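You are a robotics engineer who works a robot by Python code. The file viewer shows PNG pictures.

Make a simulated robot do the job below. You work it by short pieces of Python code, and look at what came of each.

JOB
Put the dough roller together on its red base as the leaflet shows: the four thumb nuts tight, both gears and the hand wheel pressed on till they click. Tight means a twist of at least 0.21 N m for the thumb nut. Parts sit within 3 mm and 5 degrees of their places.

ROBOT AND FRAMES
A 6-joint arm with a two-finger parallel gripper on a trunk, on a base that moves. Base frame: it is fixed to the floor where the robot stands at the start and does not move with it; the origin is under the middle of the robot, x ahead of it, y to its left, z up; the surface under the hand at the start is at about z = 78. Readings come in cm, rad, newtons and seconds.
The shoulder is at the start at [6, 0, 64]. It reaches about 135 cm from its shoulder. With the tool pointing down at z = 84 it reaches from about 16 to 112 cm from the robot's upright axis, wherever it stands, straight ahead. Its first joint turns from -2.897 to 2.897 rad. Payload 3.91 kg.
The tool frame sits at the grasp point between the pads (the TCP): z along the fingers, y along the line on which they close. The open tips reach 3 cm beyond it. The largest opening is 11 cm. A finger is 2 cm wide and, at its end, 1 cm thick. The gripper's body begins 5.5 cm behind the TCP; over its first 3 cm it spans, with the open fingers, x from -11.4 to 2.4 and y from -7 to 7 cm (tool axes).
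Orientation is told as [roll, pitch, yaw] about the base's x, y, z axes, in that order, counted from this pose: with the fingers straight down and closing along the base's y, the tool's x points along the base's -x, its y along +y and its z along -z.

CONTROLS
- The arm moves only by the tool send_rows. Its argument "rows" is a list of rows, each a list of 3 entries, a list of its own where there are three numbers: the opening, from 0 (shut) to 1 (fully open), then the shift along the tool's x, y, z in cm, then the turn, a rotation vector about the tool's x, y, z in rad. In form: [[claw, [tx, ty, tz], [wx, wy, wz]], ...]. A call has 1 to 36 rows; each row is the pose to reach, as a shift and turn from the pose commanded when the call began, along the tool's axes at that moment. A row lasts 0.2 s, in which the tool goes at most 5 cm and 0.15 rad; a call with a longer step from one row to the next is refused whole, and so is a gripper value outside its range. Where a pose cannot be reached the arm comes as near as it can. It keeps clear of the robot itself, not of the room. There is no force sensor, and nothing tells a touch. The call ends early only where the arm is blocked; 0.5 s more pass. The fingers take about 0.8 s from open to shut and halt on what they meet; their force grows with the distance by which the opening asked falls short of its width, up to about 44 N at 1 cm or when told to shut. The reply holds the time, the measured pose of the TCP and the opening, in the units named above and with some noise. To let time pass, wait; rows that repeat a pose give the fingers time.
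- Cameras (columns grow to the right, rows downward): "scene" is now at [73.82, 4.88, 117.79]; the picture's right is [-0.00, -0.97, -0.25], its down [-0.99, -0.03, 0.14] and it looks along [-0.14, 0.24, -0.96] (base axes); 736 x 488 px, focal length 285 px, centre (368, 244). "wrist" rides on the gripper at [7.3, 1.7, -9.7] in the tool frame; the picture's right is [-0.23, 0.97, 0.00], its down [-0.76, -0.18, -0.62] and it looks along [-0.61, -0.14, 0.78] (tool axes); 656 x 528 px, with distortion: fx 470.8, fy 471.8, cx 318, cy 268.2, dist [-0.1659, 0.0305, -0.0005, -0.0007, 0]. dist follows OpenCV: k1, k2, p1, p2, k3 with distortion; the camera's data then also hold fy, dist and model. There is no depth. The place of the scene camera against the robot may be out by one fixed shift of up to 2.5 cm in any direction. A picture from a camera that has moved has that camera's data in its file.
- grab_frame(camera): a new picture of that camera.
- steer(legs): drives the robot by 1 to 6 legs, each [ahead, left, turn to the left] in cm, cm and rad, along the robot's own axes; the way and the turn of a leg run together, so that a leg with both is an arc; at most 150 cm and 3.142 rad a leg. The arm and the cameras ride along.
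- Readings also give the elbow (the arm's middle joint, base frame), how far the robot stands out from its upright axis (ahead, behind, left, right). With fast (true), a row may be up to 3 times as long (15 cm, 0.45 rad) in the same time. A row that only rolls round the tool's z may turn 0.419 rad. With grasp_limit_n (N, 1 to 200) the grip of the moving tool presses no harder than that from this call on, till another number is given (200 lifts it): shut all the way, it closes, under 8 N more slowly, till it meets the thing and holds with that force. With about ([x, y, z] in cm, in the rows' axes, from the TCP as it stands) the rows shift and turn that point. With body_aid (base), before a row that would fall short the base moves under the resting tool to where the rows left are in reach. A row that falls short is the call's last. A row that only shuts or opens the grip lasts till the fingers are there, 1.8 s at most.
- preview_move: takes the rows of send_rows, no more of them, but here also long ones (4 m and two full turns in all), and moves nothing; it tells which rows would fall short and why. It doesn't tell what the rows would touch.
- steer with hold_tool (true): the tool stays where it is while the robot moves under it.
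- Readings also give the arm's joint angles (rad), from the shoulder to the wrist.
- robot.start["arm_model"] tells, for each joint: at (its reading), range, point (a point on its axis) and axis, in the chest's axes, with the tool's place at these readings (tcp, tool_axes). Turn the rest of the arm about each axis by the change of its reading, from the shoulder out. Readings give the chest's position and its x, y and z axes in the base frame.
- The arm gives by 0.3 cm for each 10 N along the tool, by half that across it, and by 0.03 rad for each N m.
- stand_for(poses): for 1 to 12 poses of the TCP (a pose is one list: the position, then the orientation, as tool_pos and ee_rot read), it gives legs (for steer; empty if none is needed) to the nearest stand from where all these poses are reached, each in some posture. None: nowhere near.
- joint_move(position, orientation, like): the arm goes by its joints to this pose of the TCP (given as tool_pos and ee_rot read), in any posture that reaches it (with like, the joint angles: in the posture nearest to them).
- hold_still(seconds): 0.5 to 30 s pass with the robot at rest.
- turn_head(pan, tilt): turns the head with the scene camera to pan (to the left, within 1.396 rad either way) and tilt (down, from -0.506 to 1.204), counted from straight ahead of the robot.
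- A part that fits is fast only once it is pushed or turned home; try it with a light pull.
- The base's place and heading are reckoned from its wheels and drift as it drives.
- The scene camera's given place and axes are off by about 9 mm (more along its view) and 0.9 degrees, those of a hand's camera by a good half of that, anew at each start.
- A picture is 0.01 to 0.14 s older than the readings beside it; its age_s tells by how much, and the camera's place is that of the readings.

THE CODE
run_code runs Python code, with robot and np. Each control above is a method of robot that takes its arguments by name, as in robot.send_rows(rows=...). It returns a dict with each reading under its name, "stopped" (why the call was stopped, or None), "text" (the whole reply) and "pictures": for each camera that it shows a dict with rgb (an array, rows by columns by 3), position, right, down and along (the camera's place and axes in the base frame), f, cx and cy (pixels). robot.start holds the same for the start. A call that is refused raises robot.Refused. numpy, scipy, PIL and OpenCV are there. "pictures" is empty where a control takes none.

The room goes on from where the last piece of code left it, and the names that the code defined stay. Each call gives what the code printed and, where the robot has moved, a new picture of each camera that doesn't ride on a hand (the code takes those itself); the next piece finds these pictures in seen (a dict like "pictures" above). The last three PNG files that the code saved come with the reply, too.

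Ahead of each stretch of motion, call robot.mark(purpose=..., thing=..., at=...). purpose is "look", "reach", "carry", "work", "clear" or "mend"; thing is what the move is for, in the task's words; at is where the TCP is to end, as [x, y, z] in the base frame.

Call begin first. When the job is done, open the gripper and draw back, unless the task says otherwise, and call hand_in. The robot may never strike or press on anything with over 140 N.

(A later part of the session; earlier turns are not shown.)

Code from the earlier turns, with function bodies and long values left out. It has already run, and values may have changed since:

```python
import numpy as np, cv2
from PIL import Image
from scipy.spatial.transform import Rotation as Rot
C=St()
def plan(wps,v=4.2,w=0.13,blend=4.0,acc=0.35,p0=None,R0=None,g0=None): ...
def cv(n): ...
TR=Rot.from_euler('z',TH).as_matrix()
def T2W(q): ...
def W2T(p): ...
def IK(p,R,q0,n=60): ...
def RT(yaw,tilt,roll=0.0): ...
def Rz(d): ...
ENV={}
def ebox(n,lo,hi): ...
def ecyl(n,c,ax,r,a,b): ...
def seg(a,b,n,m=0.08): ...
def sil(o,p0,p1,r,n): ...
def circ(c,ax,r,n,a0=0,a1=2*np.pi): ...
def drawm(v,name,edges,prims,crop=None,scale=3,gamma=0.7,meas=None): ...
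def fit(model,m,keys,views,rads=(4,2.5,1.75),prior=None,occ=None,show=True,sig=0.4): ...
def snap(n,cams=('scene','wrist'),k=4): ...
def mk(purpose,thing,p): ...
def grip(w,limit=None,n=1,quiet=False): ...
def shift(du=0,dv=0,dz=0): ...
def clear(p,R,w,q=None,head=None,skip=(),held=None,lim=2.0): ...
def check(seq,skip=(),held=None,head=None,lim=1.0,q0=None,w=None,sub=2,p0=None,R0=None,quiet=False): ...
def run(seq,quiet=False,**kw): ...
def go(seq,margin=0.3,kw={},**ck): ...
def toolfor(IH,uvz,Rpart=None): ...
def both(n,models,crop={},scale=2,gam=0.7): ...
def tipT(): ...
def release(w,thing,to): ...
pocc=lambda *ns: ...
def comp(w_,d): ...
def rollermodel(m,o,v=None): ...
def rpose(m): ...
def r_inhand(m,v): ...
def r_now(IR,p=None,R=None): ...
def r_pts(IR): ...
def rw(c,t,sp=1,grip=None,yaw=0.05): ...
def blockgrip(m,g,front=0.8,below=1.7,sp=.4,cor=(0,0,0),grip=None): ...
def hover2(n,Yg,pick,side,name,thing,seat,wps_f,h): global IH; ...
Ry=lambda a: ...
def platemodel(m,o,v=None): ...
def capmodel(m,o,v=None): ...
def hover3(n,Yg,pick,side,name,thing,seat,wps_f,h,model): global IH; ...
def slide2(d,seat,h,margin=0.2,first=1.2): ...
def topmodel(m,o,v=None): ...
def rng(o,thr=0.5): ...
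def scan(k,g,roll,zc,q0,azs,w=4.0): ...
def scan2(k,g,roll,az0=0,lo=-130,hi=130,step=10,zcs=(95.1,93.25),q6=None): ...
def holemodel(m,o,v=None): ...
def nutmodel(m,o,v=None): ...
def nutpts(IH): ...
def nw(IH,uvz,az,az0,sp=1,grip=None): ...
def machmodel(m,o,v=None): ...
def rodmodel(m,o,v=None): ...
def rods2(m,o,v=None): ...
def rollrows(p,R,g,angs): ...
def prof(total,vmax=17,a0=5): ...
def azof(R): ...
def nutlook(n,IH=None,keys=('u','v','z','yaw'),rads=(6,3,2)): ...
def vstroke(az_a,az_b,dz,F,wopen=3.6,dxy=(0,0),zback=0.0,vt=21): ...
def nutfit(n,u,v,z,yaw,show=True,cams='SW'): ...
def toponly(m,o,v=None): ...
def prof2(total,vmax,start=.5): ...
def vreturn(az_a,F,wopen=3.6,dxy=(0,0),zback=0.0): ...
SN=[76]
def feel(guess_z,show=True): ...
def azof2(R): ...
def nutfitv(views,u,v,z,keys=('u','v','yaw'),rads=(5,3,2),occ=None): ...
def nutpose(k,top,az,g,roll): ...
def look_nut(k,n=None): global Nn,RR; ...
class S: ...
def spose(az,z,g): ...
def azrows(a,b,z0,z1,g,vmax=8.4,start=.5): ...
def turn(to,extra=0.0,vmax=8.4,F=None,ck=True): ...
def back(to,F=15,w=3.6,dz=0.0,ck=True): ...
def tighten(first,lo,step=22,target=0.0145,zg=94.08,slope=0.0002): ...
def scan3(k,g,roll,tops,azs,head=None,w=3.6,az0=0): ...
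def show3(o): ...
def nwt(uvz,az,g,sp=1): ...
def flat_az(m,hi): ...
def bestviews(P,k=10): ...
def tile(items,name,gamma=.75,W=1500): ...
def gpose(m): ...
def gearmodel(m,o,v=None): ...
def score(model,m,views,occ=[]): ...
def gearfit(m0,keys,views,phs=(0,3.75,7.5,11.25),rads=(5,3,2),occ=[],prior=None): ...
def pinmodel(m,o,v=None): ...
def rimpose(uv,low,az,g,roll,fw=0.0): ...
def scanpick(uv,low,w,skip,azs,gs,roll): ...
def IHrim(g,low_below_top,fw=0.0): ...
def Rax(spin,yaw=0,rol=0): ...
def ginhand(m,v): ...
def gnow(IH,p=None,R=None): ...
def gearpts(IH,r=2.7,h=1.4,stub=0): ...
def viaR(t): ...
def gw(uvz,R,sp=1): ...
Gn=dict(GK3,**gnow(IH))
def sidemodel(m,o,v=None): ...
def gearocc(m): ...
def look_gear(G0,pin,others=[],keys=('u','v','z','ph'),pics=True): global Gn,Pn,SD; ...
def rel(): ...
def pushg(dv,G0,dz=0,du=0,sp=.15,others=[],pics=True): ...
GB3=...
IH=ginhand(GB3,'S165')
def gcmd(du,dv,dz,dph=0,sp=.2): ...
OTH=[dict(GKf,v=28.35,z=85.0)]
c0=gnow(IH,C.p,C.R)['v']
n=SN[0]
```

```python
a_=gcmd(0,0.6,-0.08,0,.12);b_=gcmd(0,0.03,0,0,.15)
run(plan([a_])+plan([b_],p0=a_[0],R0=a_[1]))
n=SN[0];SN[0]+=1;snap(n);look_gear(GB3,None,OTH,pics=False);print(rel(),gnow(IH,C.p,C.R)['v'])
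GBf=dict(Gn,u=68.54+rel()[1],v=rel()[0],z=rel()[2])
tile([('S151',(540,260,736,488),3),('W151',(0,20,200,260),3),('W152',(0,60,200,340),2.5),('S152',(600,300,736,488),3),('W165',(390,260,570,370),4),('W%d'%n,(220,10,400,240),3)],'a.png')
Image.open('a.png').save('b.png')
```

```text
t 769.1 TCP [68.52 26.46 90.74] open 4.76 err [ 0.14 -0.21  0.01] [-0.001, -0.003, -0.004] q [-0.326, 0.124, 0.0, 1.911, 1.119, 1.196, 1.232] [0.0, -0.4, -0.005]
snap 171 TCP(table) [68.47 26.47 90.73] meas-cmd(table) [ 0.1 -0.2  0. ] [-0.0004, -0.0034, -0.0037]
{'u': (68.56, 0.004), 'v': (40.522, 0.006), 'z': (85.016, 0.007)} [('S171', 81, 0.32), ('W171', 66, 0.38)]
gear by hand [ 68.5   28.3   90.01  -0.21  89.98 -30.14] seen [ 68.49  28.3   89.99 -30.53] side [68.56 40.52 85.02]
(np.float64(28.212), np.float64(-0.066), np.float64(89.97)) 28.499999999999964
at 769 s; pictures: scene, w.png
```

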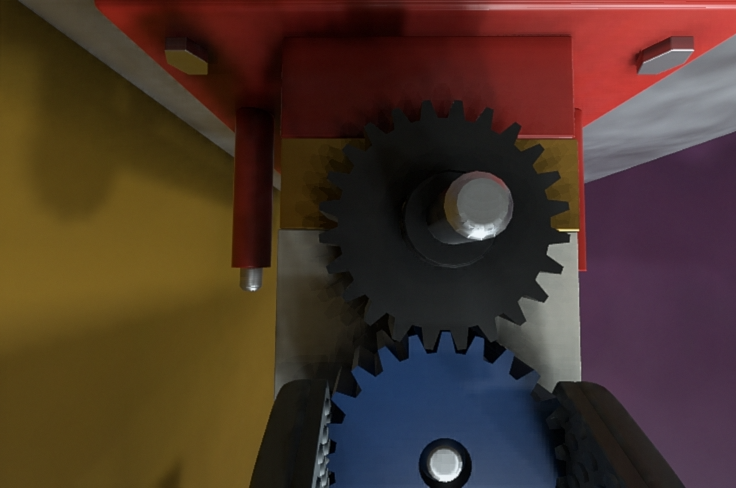

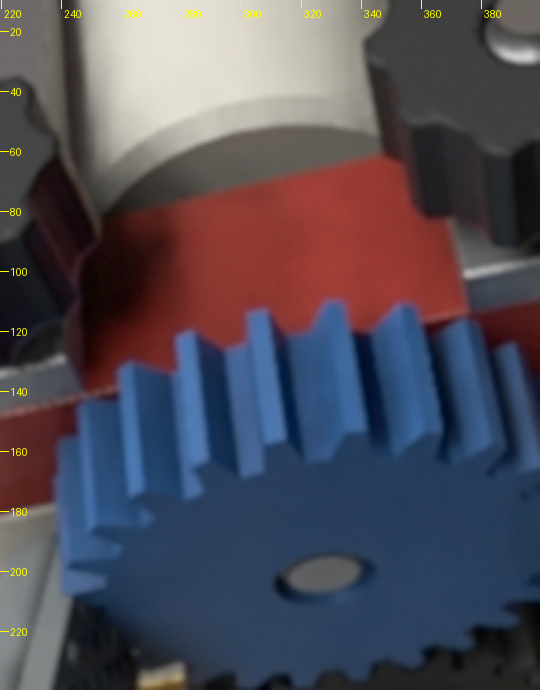

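View /workdir/runs/start0/a.png

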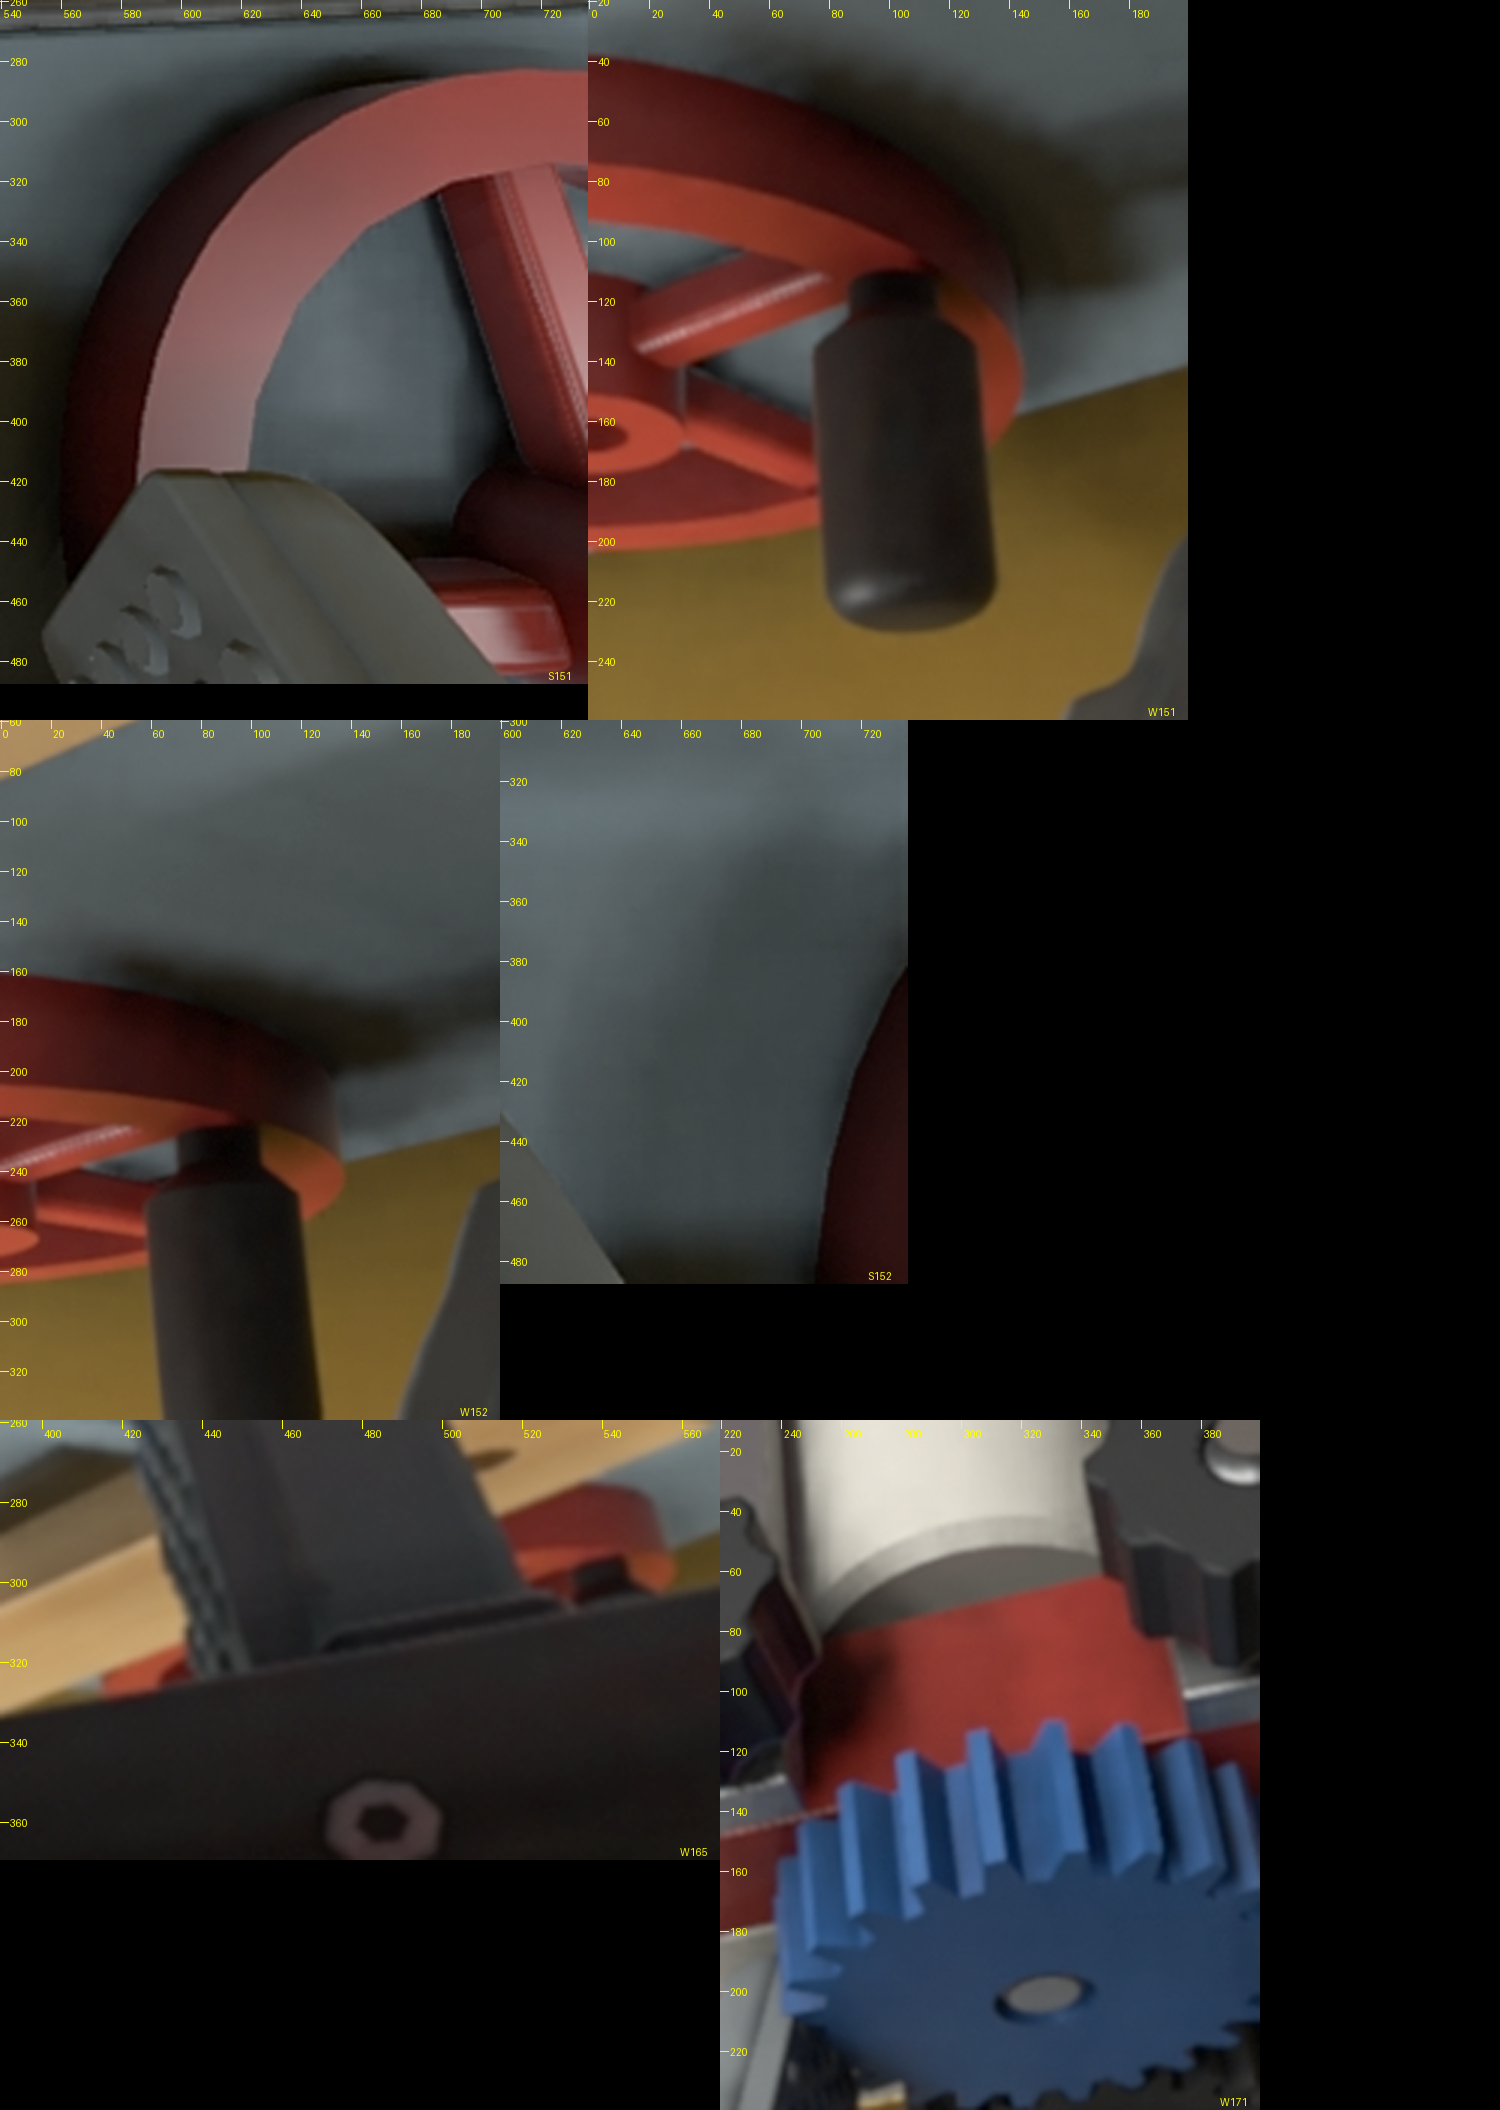

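```python
def wheelmodel(m,o,v=None):
    # origin: centre of the rim's outer (top) face; +x towards the handle
    c,R=gpose(m);n=R[:,2];f=lambda x,y,z:c+R@np.array([x,y,z]);h=m['h']
    E_=[circ(c,n,m['ro'],60),circ(c,n,m['ri'],48),circ(c-n*h,n,m['ro'],60),circ(c+n*m['hh'],n,m['hr'],24),circ(c+n*m['hh'],n,m['r'],16)]
    E_+=sil(o,f(m['kx'],0,m['k0']+.3),f(m['kx'],0,m['k1']-.3),m['kr'],10)
    for k in range(4):
        Rk=R@Rz(90*k)
        for s in(-1,1): E_.append(seg(c+Rk@np.array([m['hr']+.2,s*m['sw'],m['sz']]),c+Rk@np.array([m['ri']-.2,s*m['sw'],m['sz']]),5))
    pr=[('c',f(m['kx'],0,0),f(m['kx'],0,m['k1']),m['kr']),('c',c+n*m['hh'],c-n*h,m['hr'])]
    for k in range(36):
        Rk=R@Rz(10*k);pr.append(('b',c+Rk@np.array([(m['ro']+m['ri'])/2,0,-h/2]),Rk,((m['ro']-m['ri'])/2,.5,h/2)))
    return E_,pr
WH=dict(u=74.28,v=-25.88,z=80.2,ph=92,ro=4.9,ri=3.9,h=1.4,hh=.2,hr=1.2,r=.54,kx=4.3,k0=.7,k1=4.1,kr=.9,sw=.38,sz=-.2)
bo=pocc('w2','w1')
WH=fit(wheelmodel,WH,['u','v','z','ph','ro','ri'],['S0','W0'],rads=(4,3,2))
WH=fit(wheelmodel,WH,['u','v','z','ph','ro','ri','kx','kr','hh','hr','sw'],['S0','W0','S151','W151','W152','S152','W133','W165','W164','S102'],rads=(6,4,2),occ=bo)
for v_,f_,cr,sc in (('S151','a.png',(540,260,736,488),4),('W151','b.png',(0,20,200,260),4),('W0','c.png',(150,100,290,230),6)):
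    o=cv(v_)['position'];e1,p1_=wheelmodel(WH,o);drawm(v_,f_,e1,p1_,crop=cr,scale=sc)
```

```text
{'u': (74.254, 0.009), 'v': (-25.824, 0.018), 'z': (80.044, 0.037), 'ph': (90.13, 0.203), 'ro': (5.371, 0.01), 'ri': (4.345, 0.011)} [('S0', 222, 0.32), ('W0', 211, 0.33)]
{'u': (74.235, 0.005), 'v': (-25.861, 0.005), 'z': (79.937, 0.004), 'ph': (90.016, 0.123), 'ro': (5.385, 0.005), 'ri': (4.349, 0.006), 'kx': (4.692, 0.01), 'kr': (0.87, 0.004), 'hh': (0.399, 0.008), 'hr': (1.202, 0.01), 'sw': (0.352, 0.009)} [('S0', 223, 0.28), ('W0', 222, 0.26), ('S151', 26, 0.83), ('W151', 84, 0.36), ('W152', 47, 1.31), ('S152', 0, None), ('W133', 59, 0.41), ('W165', 3, 1.19), ('W164', 39, 1.34), ('S102', 189, 0.38)]
at 769 s; pictures: a.png, b.png, c.png
```

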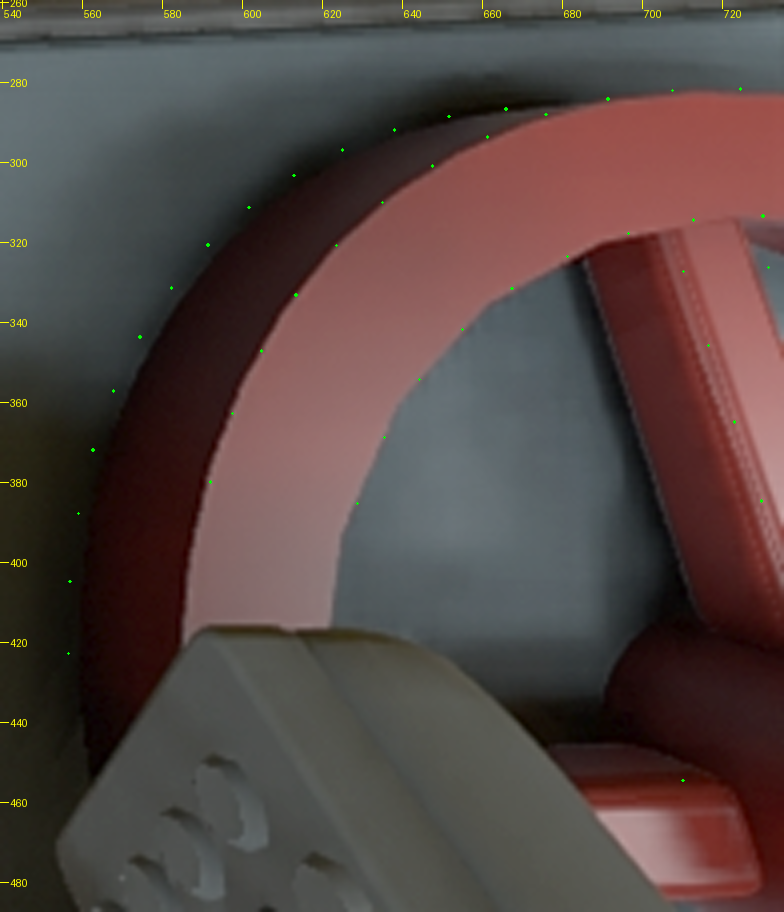

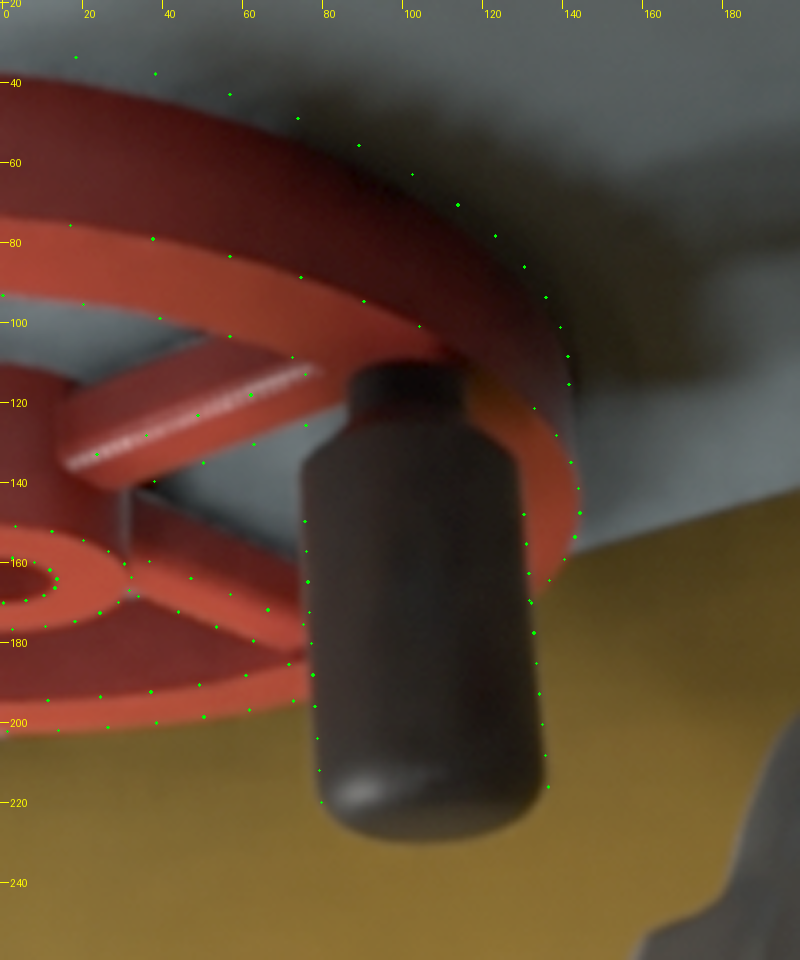

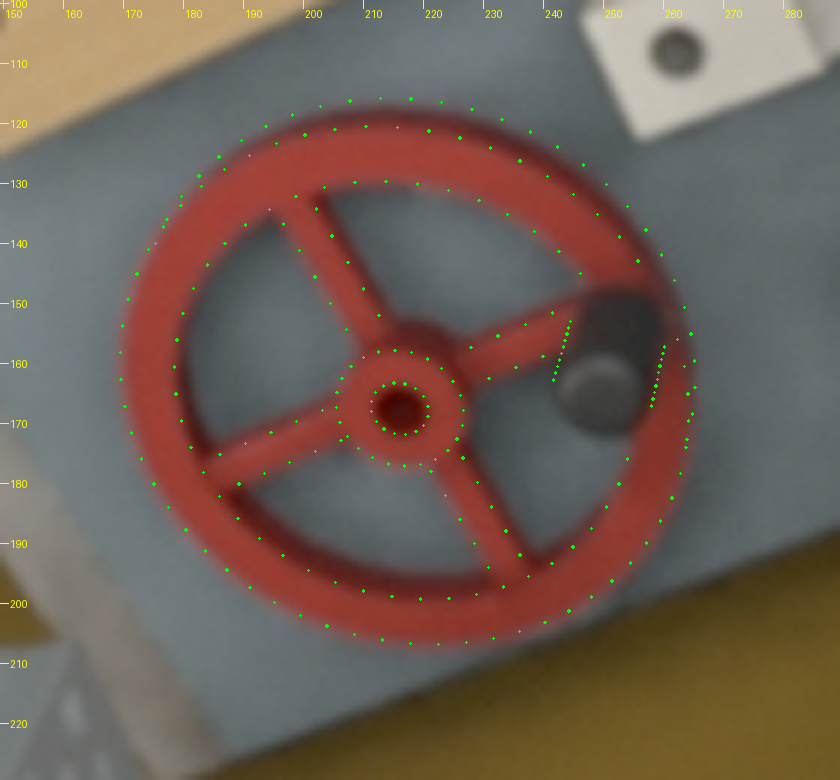

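```python
WH=fit(wheelmodel,dict(WH,h=1.1,sz=-.15,k1=4.15),['u','v','z','ph','ro','ri','kx','kr','hh','hr','sw','sz','h','r'],['S0','W0','S151','W151','W152','W133','W164','S102'],rads=(4,2.5),occ=bo)
ecyl('blue',(68.48,89.97),1,2.7,28.2,29.7)
ENV.pop('wheel');ENV.pop('handle')
def addwheel(u,v):
    for k in range(24):
        a=np.radians(15*k);ecyl('rim%d'%k,(u+4.87*np.cos(a),v+4.87*np.sin(a)),2,.62,78.8,79.95)
    ebox('spkU',(u-4.4,v-.38,78.9),(u+4.4,v+.38,79.83));ebox('spkV',(u-.38,v-4.4,78.9),(u+.38,v+4.4,79.83))
    ecyl('whub',(u,v),2,1.2,78.8,80.34);ecyl('handle',(u,v+4.7),2,.88,80,84.15)
addwheel(74.235,-25.86)
for az,g,low in ((65,35,79.7),(62,35,79.65),(60,35,79.6),(45,35,79.4),(65,40,79.7)):
    p,R=rimpose((74.235,-25.86),low,az,g,0);q,e=IK(p,R,np.array([0,0,0,1.9,1.2,1.2,-1.8]))
    print(az,g,np.round(q,2),[(k[0]+'-'+k[1],d) for k,d in sorted(clear(p,R,2.3,q,None,('whub',),None,2.5).items(),key=lambda a:a[1])][:7])
for g in (30,35,40):
  ih=IHrim(g,0.25)
  for sp in (-110,-115,-118,-122):
    p,R=toolfor(ih,(68.49,26.55,84.95),Rax(sp));q,e=IK(p,R,np.array([-.4,0,0,1.9,1.2,1.4,1.2]))
    print(g,sp,np.round(q,2),[(k[0]+'-'+k[1],d) for k,d in sorted(clear(p,R,3.6,q,None,('stub','hub','black','blue'),None,3).items(),key=lambda a:a[1])][:7])
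for r_ in (90,-90): print(r_,IK(T2W((60,0,90)),RT(80,48,r_),np.array([0,0,0,1.9,1.2,1.2,0.]))[0])
```

```text
{'u': (74.234, 0.006), 'v': (-25.858, 0.005), 'z': (79.941, 0.005), 'ph': (89.945, 0.146), 'ro': (5.388, 0.006), 'ri': (4.349, 0.008), 'kx': (4.687, 0.011), 'kr': (0.87, 0.005), 'hh': (0.4, 0.01), 'hr': (1.204, 0.012), 'sw': (0.343, 0.011), 'sz': (-0.21, 0.011), 'h': (1.182, 0.017), 'r': (0.501, 0.013)} [('S0', 222, 0.22), ('W0', 223, 0.24), ('S151', 32, 0.76), ('W151', 88, 0.29), ('W152', 57, 1.5), ('W133', 61, 0.49), ('W164', 44, 1.43), ('S102', 192, 0.36)]
65 35 [ 0.36  0.29  0.    1.73  0.65  1.25 -1.91] [('finger-spkU', -0.01), ('finger-spkV', 0.48), ('finger-mat', 0.86), ('finger-table', 1.61), ('finger-handle', 1.71), ('finger-rim1', 1.76), ('finger-rim8', 1.76)]
62 35 [ 0.36  0.28  0.    1.75  0.66  1.22 -1.87] [('finger-spkU', -0.06), ('finger-spkV', 0.4), ('finger-mat', 0.81), ('finger-table', 1.56), ('finger-handle', 1.6), ('finger-rim1', 1.75), ('finger-rim8', 1.76)]
60 35 [ 0.36  0.28  0.    1.76  0.66  1.2  -1.85] [('finger-spkU', -0.03), ('finger-spkV', 0.33), ('finger-mat', 0.76), ('finger-table', 1.51), ('finger-handle', 1.53), ('finger-rim1', 1.75), ('finger-rim7', 1.75)]
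45 35 [ 0.35  0.23  0.    1.83  0.7   1.03 -1.66] [('finger-spkU', 0.02), ('finger-spkV', 0.02), ('finger-mat', 0.56), ('finger-handle', 1.15), ('finger-table', 1.31), ('finger-rim0', 1.67), ('finger-rim6', 1.67)]
65 40 [ 0.38  0.3   0.    1.74  0.73  1.28 -1.96] [('finger-spkU', 0.02), ('finger-spkV', 0.5), ('finger-mat', 0.86), ('finger-table', 1.61), ('finger-handle', 1.82), ('finger-rim8', 1.88), ('finger-rim1', 1.89)]
30 -110 [-0.27  0.23  0.    1.91  1.11  1.39  1.42] [('head-mat', 0.88), ('head-table', 1.6), ('head-rl1', 1.61), ('finger-steelax', 1.68), ('finger-brR', 2.99), ('finger-whR', 2.99)]
30 -115 [-0.27  0.25  0.    1.89  1.1   1.43  1.5 ] [('head-mat', 0.82), ('head-table', 1.54), ('finger-steelax', 1.69), ('head-rl1', 1.7), ('cam-wall', 2.83), ('finger-brR', 2.99), ('finger-whR', 2.99)]
30 -118 [-0.26  0.26  0.    1.88  1.1   1.46  1.54] [('head-mat', 0.8), ('head-table', 1.52), ('finger-steelax', 1.69), ('head-rl1', 1.74), ('cam-wall', 2.22), ('forearm-wall', 2.5), ('finger-brR', 2.99)]
30 -122 [-0.26  0.27  0.    1.87  1.1   1.49  1.6 ] [('head-mat', 0.8), ('cam-wall', 1.46), ('head-table', 1.52), ('finger-steelax', 1.69), ('head-rl1', 1.76), ('forearm-wall', 1.84), ('wrist-wall', 2.84)]
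35 -110 [-0.28  0.23  0.    1.87  1.02  1.38  1.48] [('finger-steelax', 1.69), ('head-mat', 1.81), ('head-table', 2.46), ('finger-brR', 2.99), ('finger-whR', 2.99)]
35 -115 [-0.28  0.25  0.    1.86  1.02  1.43  1.55] [('finger-steelax', 1.69), ('head-mat', 1.71), ('forearm-wall', 2.26), ('head-table', 2.37), ('cam-wall', 2.48), ('finger-brR', 2.99), ('finger-whR', 2.99)]
35 -118 [-0.28  0.26  0.    1.85  1.02  1.46  1.59] [('head-mat', 1.67), ('forearm-wall', 1.67), ('finger-steelax', 1.69), ('cam-wall', 1.84), ('head-table', 2.33), ('wrist-wall', 2.67), ('rail-wall', 2.91)]
35 -122 [-0.28  0.27  0.    1.84  1.02  1.5   1.64] [('forearm-wall', 0.9), ('cam-wall', 1.02), ('head-mat', 1.64), ('finger-steelax', 1.69), ('wrist-wall', 1.9), ('head-table', 2.3), ('rail-wall', 2.53)]
40 -110 [-0.3   0.23  0.    1.84  0.93  1.38  1.53] [('finger-steelax', 1.69), ('head-mat', 2.68), ('forearm-wall', 2.71), ('finger-brR', 2.99), ('finger-whR', 2.99)]
40 -115 [-0.29  0.25  0.    1.82  0.93  1.44  1.59] [('forearm-wall', 1.55), ('finger-steelax', 1.69), ('cam-wall', 2.19), ('wrist-wall', 2.55), ('head-mat', 2.56), ('rail-wall', 2.83), ('forearm-ledge', 2.86)]
40 -118 [-0.29  0.26  0.    1.81  0.93  1.47  1.63] [('forearm-wall', 0.88), ('cam-wall', 1.51), ('finger-steelax', 1.69), ('wrist-wall', 1.88), ('rail-wall', 2.47), ('head-mat', 2.5), ('forearm-ledge', 2.81)]
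40 -122 [-0.29  0.28  0.    1.8   0.94  1.52  1.68] [('forearm-wall', 0.01), ('cam-wall', 0.66), ('wrist-wall', 1.01), ('finger-steelax', 1.7), ('rail-wall', 2.04), ('head-mat', 2.43), ('forearm-ledge', 2.8)]
90 [ 0.1  -0.04  0.    2.06  0.86  1.34 -0.4 ]
-90 [ 0.1  -0.04  0.    2.06  0.86  1.34  2.74]
at 769 s; pictures: none, as the robot has not moved
```

```python
AZW,GAMW=63,34
pg,Rg=rimpose((74.235,-25.86),79.68,AZW,GAMW,0)
ph=pg-Rg[:,2]*1.0+np.array([0,0,3.2])
g0=6.4/11;g1=4.0/11
p1=C.p+T2W((-0.3,-4.0,0.3))
wps=[(p1,C.R,g0,.6),(T2W((61,10,91)),RT(84,52,140),g0),(T2W((59,-8,92)),RT(76,44,70),5/11),(T2W((68,-24,91)),RT(66,36,8),g1),(ph,Rg,g1,.8)]
seq=plan(wps,g0=g0,w=0.14)
print(check(seq,lim=3.5))
```

```text
26 rows; q end [ 0.36  0.26  0.    1.69  0.62  1.29 -1.84] margins [2.49 1.41 0.51 1.75 0.61 1.17] min|q5| 1.21 max dq 0.16 
  near: ['finger-blue 0.31@0', 'finger-whR 0.59@0', 'finger-capR 0.59@0', 'finger-rodFR 1.28@0', 'finger-rodNR 1.38@0', 'finger-black 1.83@0', 'finger-barF 1.84@0', 'finger-barN 1.84@0', 'finger-nutFR 2.08@0', 'finger-nutNR 2.13@0', 'finger-whiteax 2.18@1', 'finger-handle 2.27@25', 'rail-wall 2.43@25', 'head-wall 2.53@25', 'forearm-ledge 2.70@1', 'finger-white 3.00@0', 'cam-ledge 3.27@2', 'finger-wall 3.30@25', 'finger-whub 3.44@25']
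0.31
at 769 s; pictures: none, as the robot has not moved
```

```python
release(6.4,'blue gear',p1)
mk('reach','hand wheel',pg)
go(plan(wps,w=0.14),0.25,lim=2.0)
n=SN[0];SN[0]+=1;snap(n)
WH2=fit(wheelmodel,WH,['u','v','z','ph'],['S%d'%n,'W%d'%n],rads=(6,4,2))
both(n,[(wheelmodel,WH2)],scale=2)
```

```text
t 769.6 TCP [68.36 26.55 90.77] open 6.42 err [-0.01 -0.12  0.04] [-0.001, -0.002, -0.004] q [-0.328, 0.124, 0.0, 1.913, 1.119, 1.196, 1.234] [0.0, -0.39, -0.005]
26 rows; q end [ 0.36  0.26  0.    1.69  0.62  1.29 -1.84] margins [2.49 1.41 0.51 1.75 0.61 1.17] min|q5| 1.21 max dq 0.16 
  near: ['finger-blue 0.31@0', 'finger-whR 0.59@0', 'finger-capR 0.59@0', 'finger-rodFR 1.28@0', 'finger-rodNR 1.38@0', 'finger-black 1.83@0', 'finger-barF 1.84@0', 'finger-barN 1.84@0']
t 776.0 TCP [ 73.68 -27.41  86.59] open 4.01 err [ 0.08 -0.3  -0.17] [0.003, -0.002, -0.003] q [0.365, 0.257, 0.0, 1.7, 0.627, 1.283, -1.84] [0.0, -0.4, -0.005]
snap 172 TCP(table) [ 73.66 -27.36  86.59] meas-cmd(table) [ 0.06 -0.25 -0.16] [0.0028, -0.0015, -0.0028]
{'u': (74.307, 0.003), 'v': (-25.932, 0.003), 'z': (79.993, 0.005), 'ph': (90.006, 0.064)} [('S172', 153, 0.31), ('W172', 175, 0.36)]
at 776 s; pictures: scene, a.png, b.png
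```

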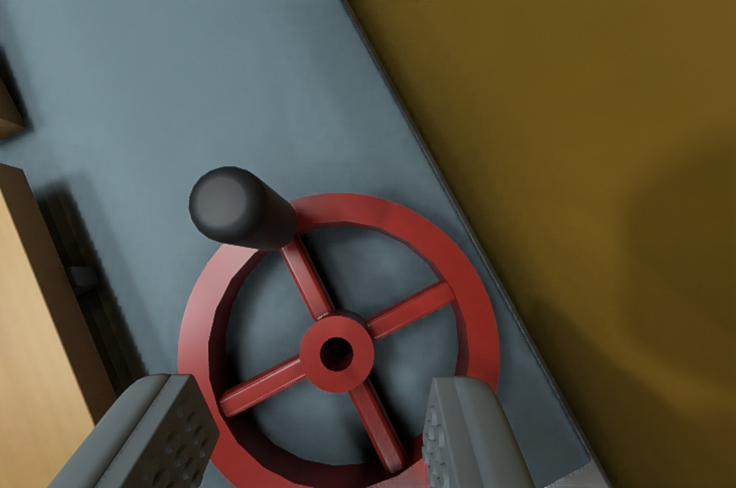

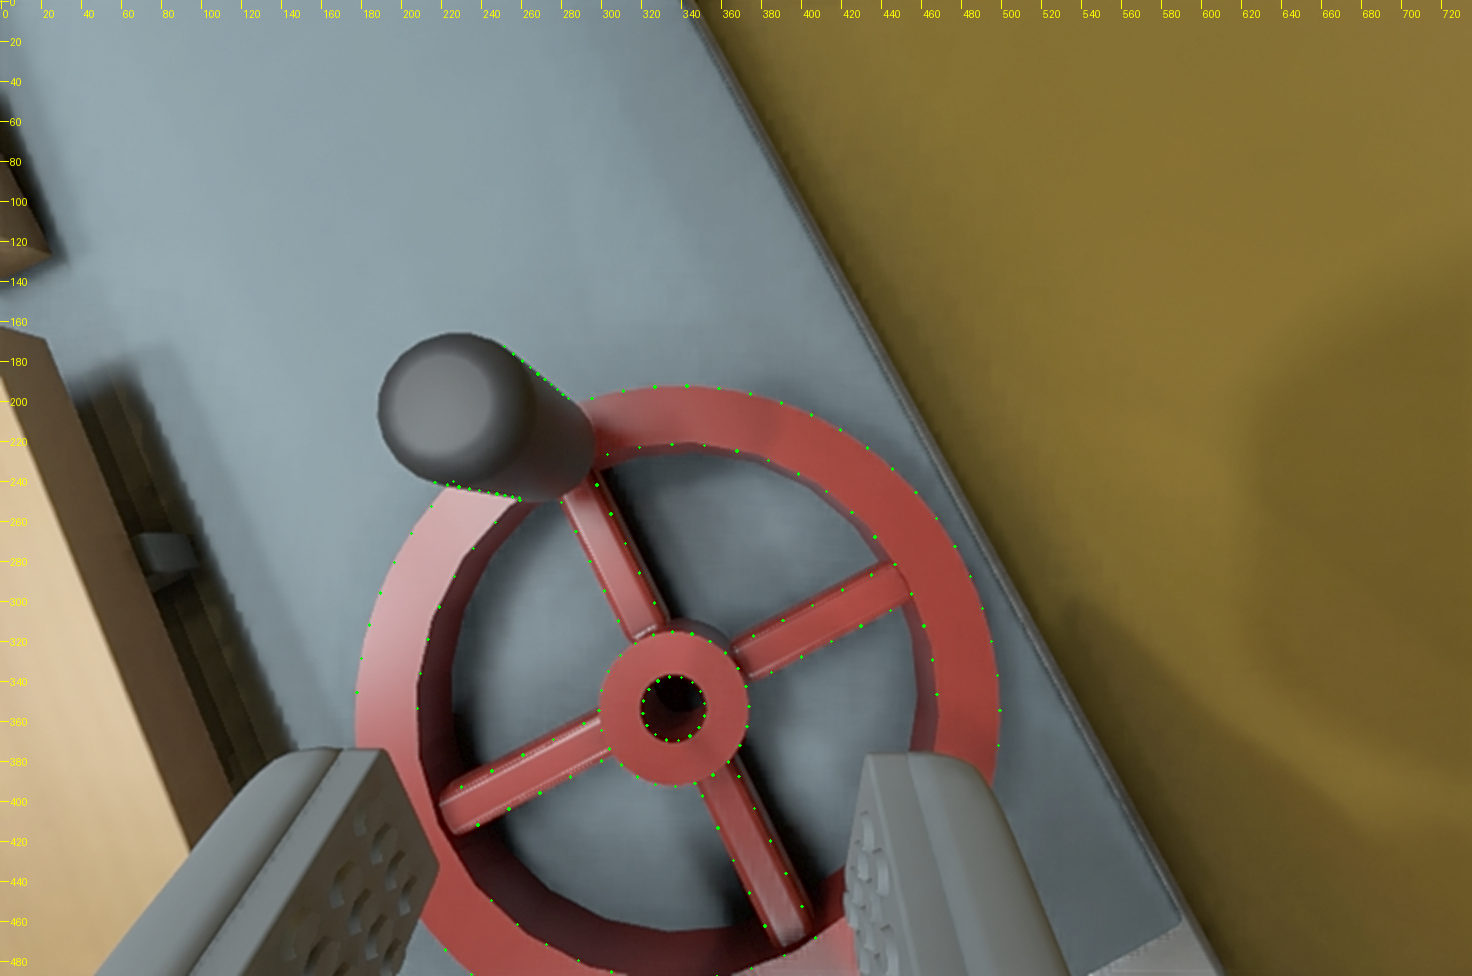

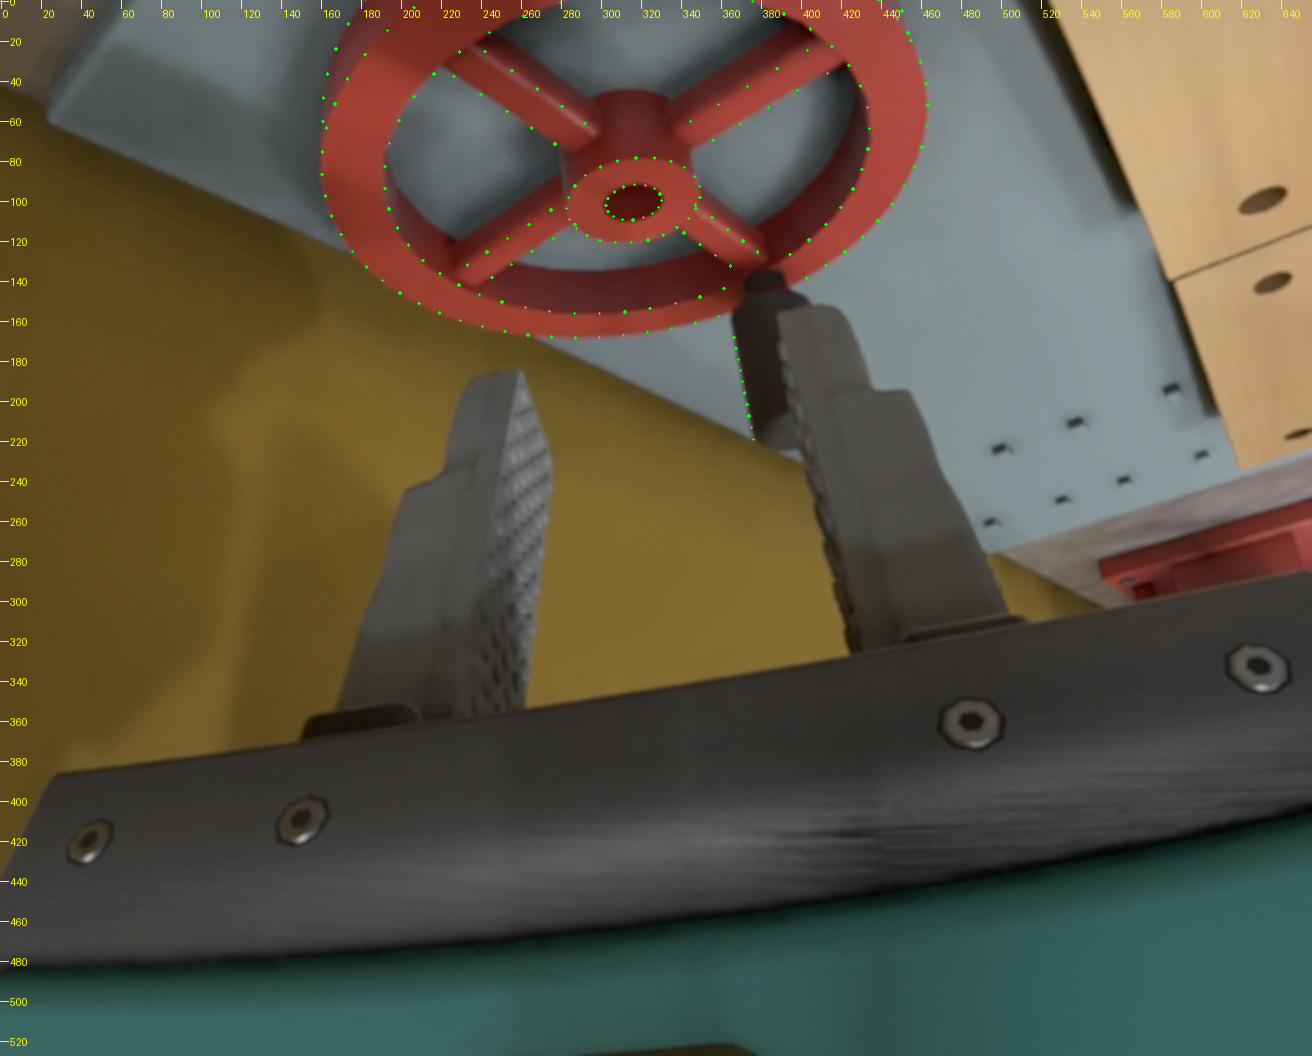

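```python
addwheel(74.307,-25.93)
off=np.array([-0.07,0.25,0.10])
pg,Rg=rimpose((74.307,-25.93),79.73,AZW,GAMW,0)
run(plan([(pg+T2W(off)+np.array([0,0,1.0])-Rg[:,2]*0.1,Rg,3.7/11,.6),(pg+T2W(off),Rg,3.5/11,.3)],blend=1.0))
n=SN[0];SN[0]+=1;snap(n)
WH3=fit(wheelmodel,WH2,['u','v','z','ph'],['S%d'%n,'W%d'%n],rads=(6,4,2))
cor=W2T(C.mp+C.mR@np.array([1,0,3.0]))-np.array([WH3['u'],WH3['v'],WH3['z']]);a=np.radians(AZW)
print('low corner: fwd %.2f side %.2f z %.2f'%(cor[0]*np.cos(a)+cor[1]*np.sin(a),-cor[0]*np.sin(a)+cor[1]*np.cos(a),cor[2]))
both(n,[(wheelmodel,WH3)],crop={'S':(100,150,650,488),'W':(130,20,520,320)},scale={'S':2,'W':3})
```

```text
t 778.0 TCP [ 73.88 -26.61  82.66] open 3.53 err [ 0.03 -0.17 -0.22] [0.008, 0.001, -0.002] q [0.354, 0.276, 0.0, 1.747, 0.642, 1.227, -1.873] [0.0, -0.4, -0.005]
snap 173 TCP(table) [ 73.87 -26.62  82.7 ] meas-cmd(table) [ 0.01 -0.19 -0.17] [0.0061, 0.0005, -0.0031]
{'u': (74.301, 0.003), 'v': (-25.883, 0.003), 'z': (79.965, 0.004), 'ph': (89.871, 0.066)} [('S173', 99, 0.55), ('W173', 174, 0.27)]
low corner: fwd 0.01 side 0.06 z -0.30
at 778 s; pictures: scene, a.png, b.png
```

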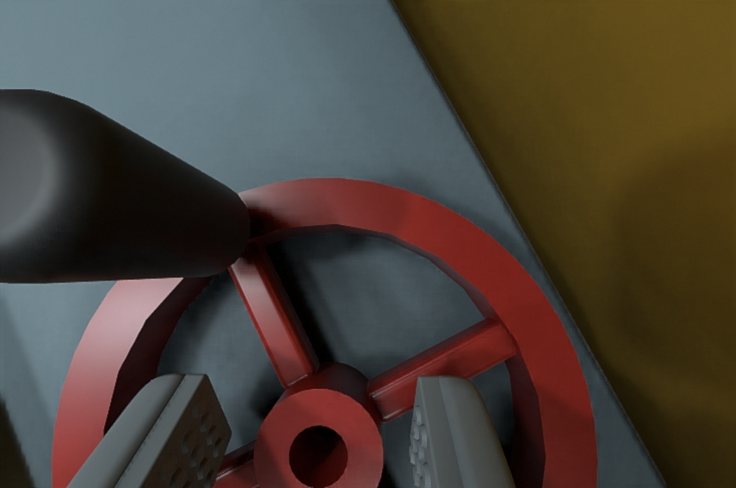

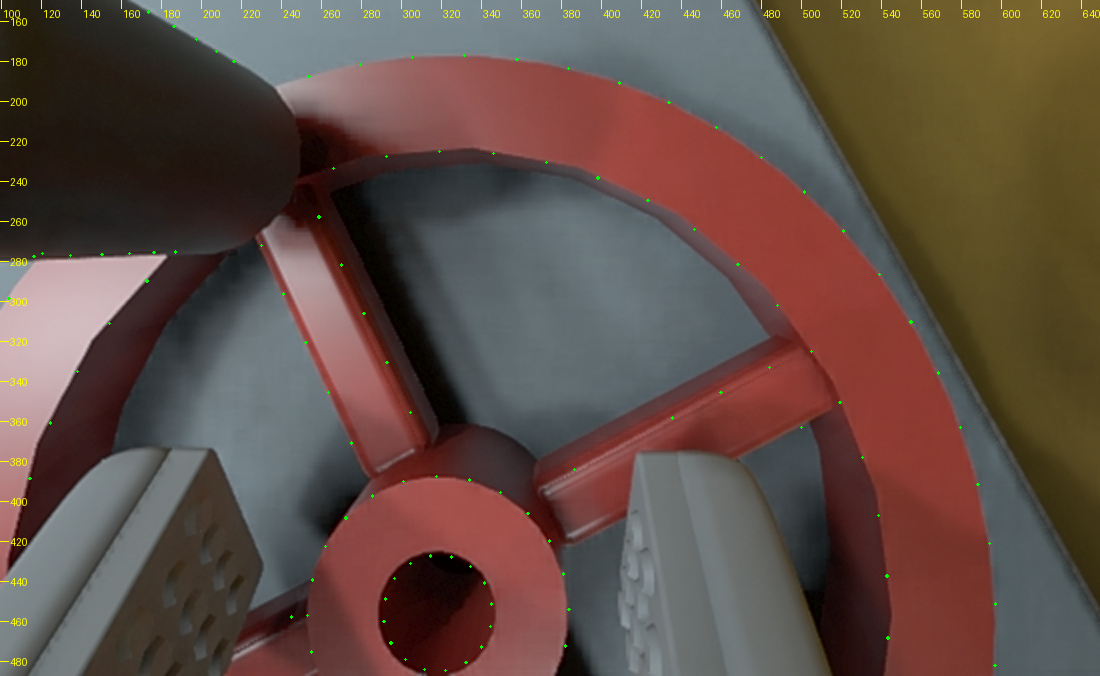

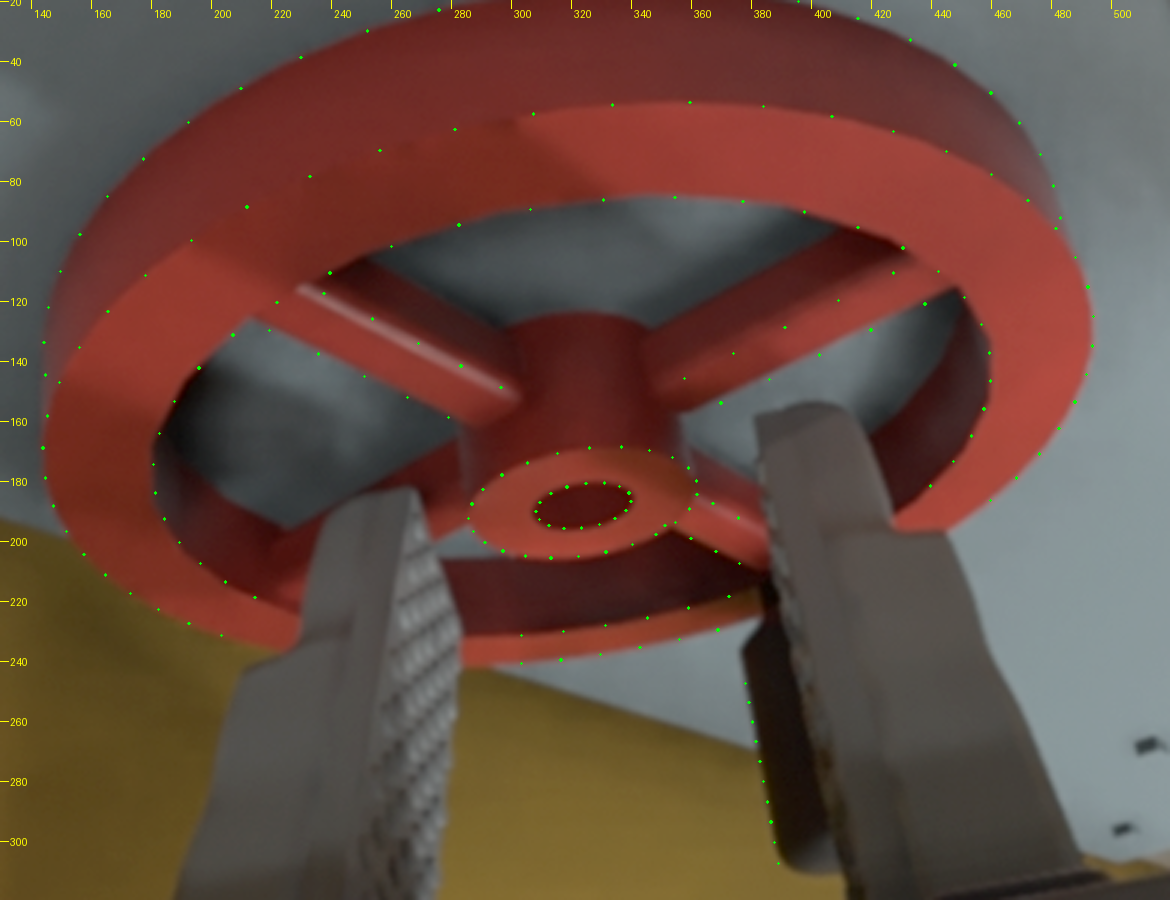

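```python
grip(0,200)
n=SN[0];SN[0]+=1;snap(n)
WH4=fit(wheelmodel,WH3,['u','v','z','ph','pit','rol'] if 'pit' in WH3 else ['u','v','z','ph'],['S%d'%n,'W%d'%n],rads=(6,4,2))
IH=ginhand(WH4,'S%d'%n);print(IH)
if 2.1<C.last['opening']<2.5:
    mk('carry','hand wheel',toolfor(IH,(68.49,26.5,84.95),Rax(-90))[0])
    run(plan([(shift(-0.6,0,3.0),C.R,0,.5)]))
    n=SN[0];SN[0]+=1;snap(n)
    c_,R_=C.mp+C.mR@IH[0],C.mR@IH[1];e_=Rot.from_matrix(TR.T@R_@Rz(-WH4['ph'])).as_euler('ZYX',degrees=True);t_=W2T(c_)
    Wp=dict(WH4,u=t_[0],v=t_[1],z=t_[2],yaw=e_[0],pit=e_[1],rol=e_[2]);print(t_,e_)
    WH5=fit(wheelmodel,Wp,['u','v','z','ph','pit','rol'],['S%d'%n,'W%d'%n],rads=(6,4,2))
    both(n,[(wheelmodel,WH5)],crop={'S':(50,150,650,488),'W':(130,20,520,320)},scale={'S':2,'W':3})
```

```text
t 778.5 TCP [ 73.88 -26.62  82.7 ] open 2.32 err [ 0.03 -0.18 -0.18] [0.006, -0.003, -0.002] q [0.354, 0.274, 0.0, 1.749, 0.644, 1.223, -1.876] [0.0, -0.4, -0.005]
snap 174 TCP(table) [ 73.87 -26.63  82.74] meas-cmd(table) [ 0.02 -0.19 -0.14] [0.0039, -0.0038, -0.0028]
{'u': (74.274, 0.003), 'v': (-25.856, 0.003), 'z': (79.972, 0.003), 'ph': (89.998, 0.061)} [('S174', 95, 0.37), ('W174', 150, 0.3)]
(array([ 0.84, -0.  ,  2.78]), array([[-0.74,  0.38, -0.56],
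       [ 0.46,  0.89, -0.  ],
       [ 0.5 , -0.26, -0.83]]))
t 779.6 TCP [ 73.24 -26.64  85.62] open 2.32 err [-0.01 -0.21 -0.26] [0.005, -0.005, -0.001] q [0.36, 0.25, 0.0, 1.728, 0.634, 1.26, -1.852] [0.0, -0.4, -0.005]
snap 175 TCP(table) [ 73.25 -26.64  85.63] meas-cmd(table) [-0.   -0.2  -0.25] [0.0037, -0.0055, -0.0026]
[ 73.66 -25.87  82.86] [ 0.01 -0.1  -0.02]
{'u': (73.662, 0.003), 'v': (-25.871, 0.004), 'z': (82.867, 0.004), 'ph': (89.89, 0.08), 'pit': (-0.187, 0.06), 'rol': (0.043, 0.061)} [('S175', 95, 0.45), ('W175', 143, 0.38)]
at 780 s; pictures: scene, a.png, b.png
```

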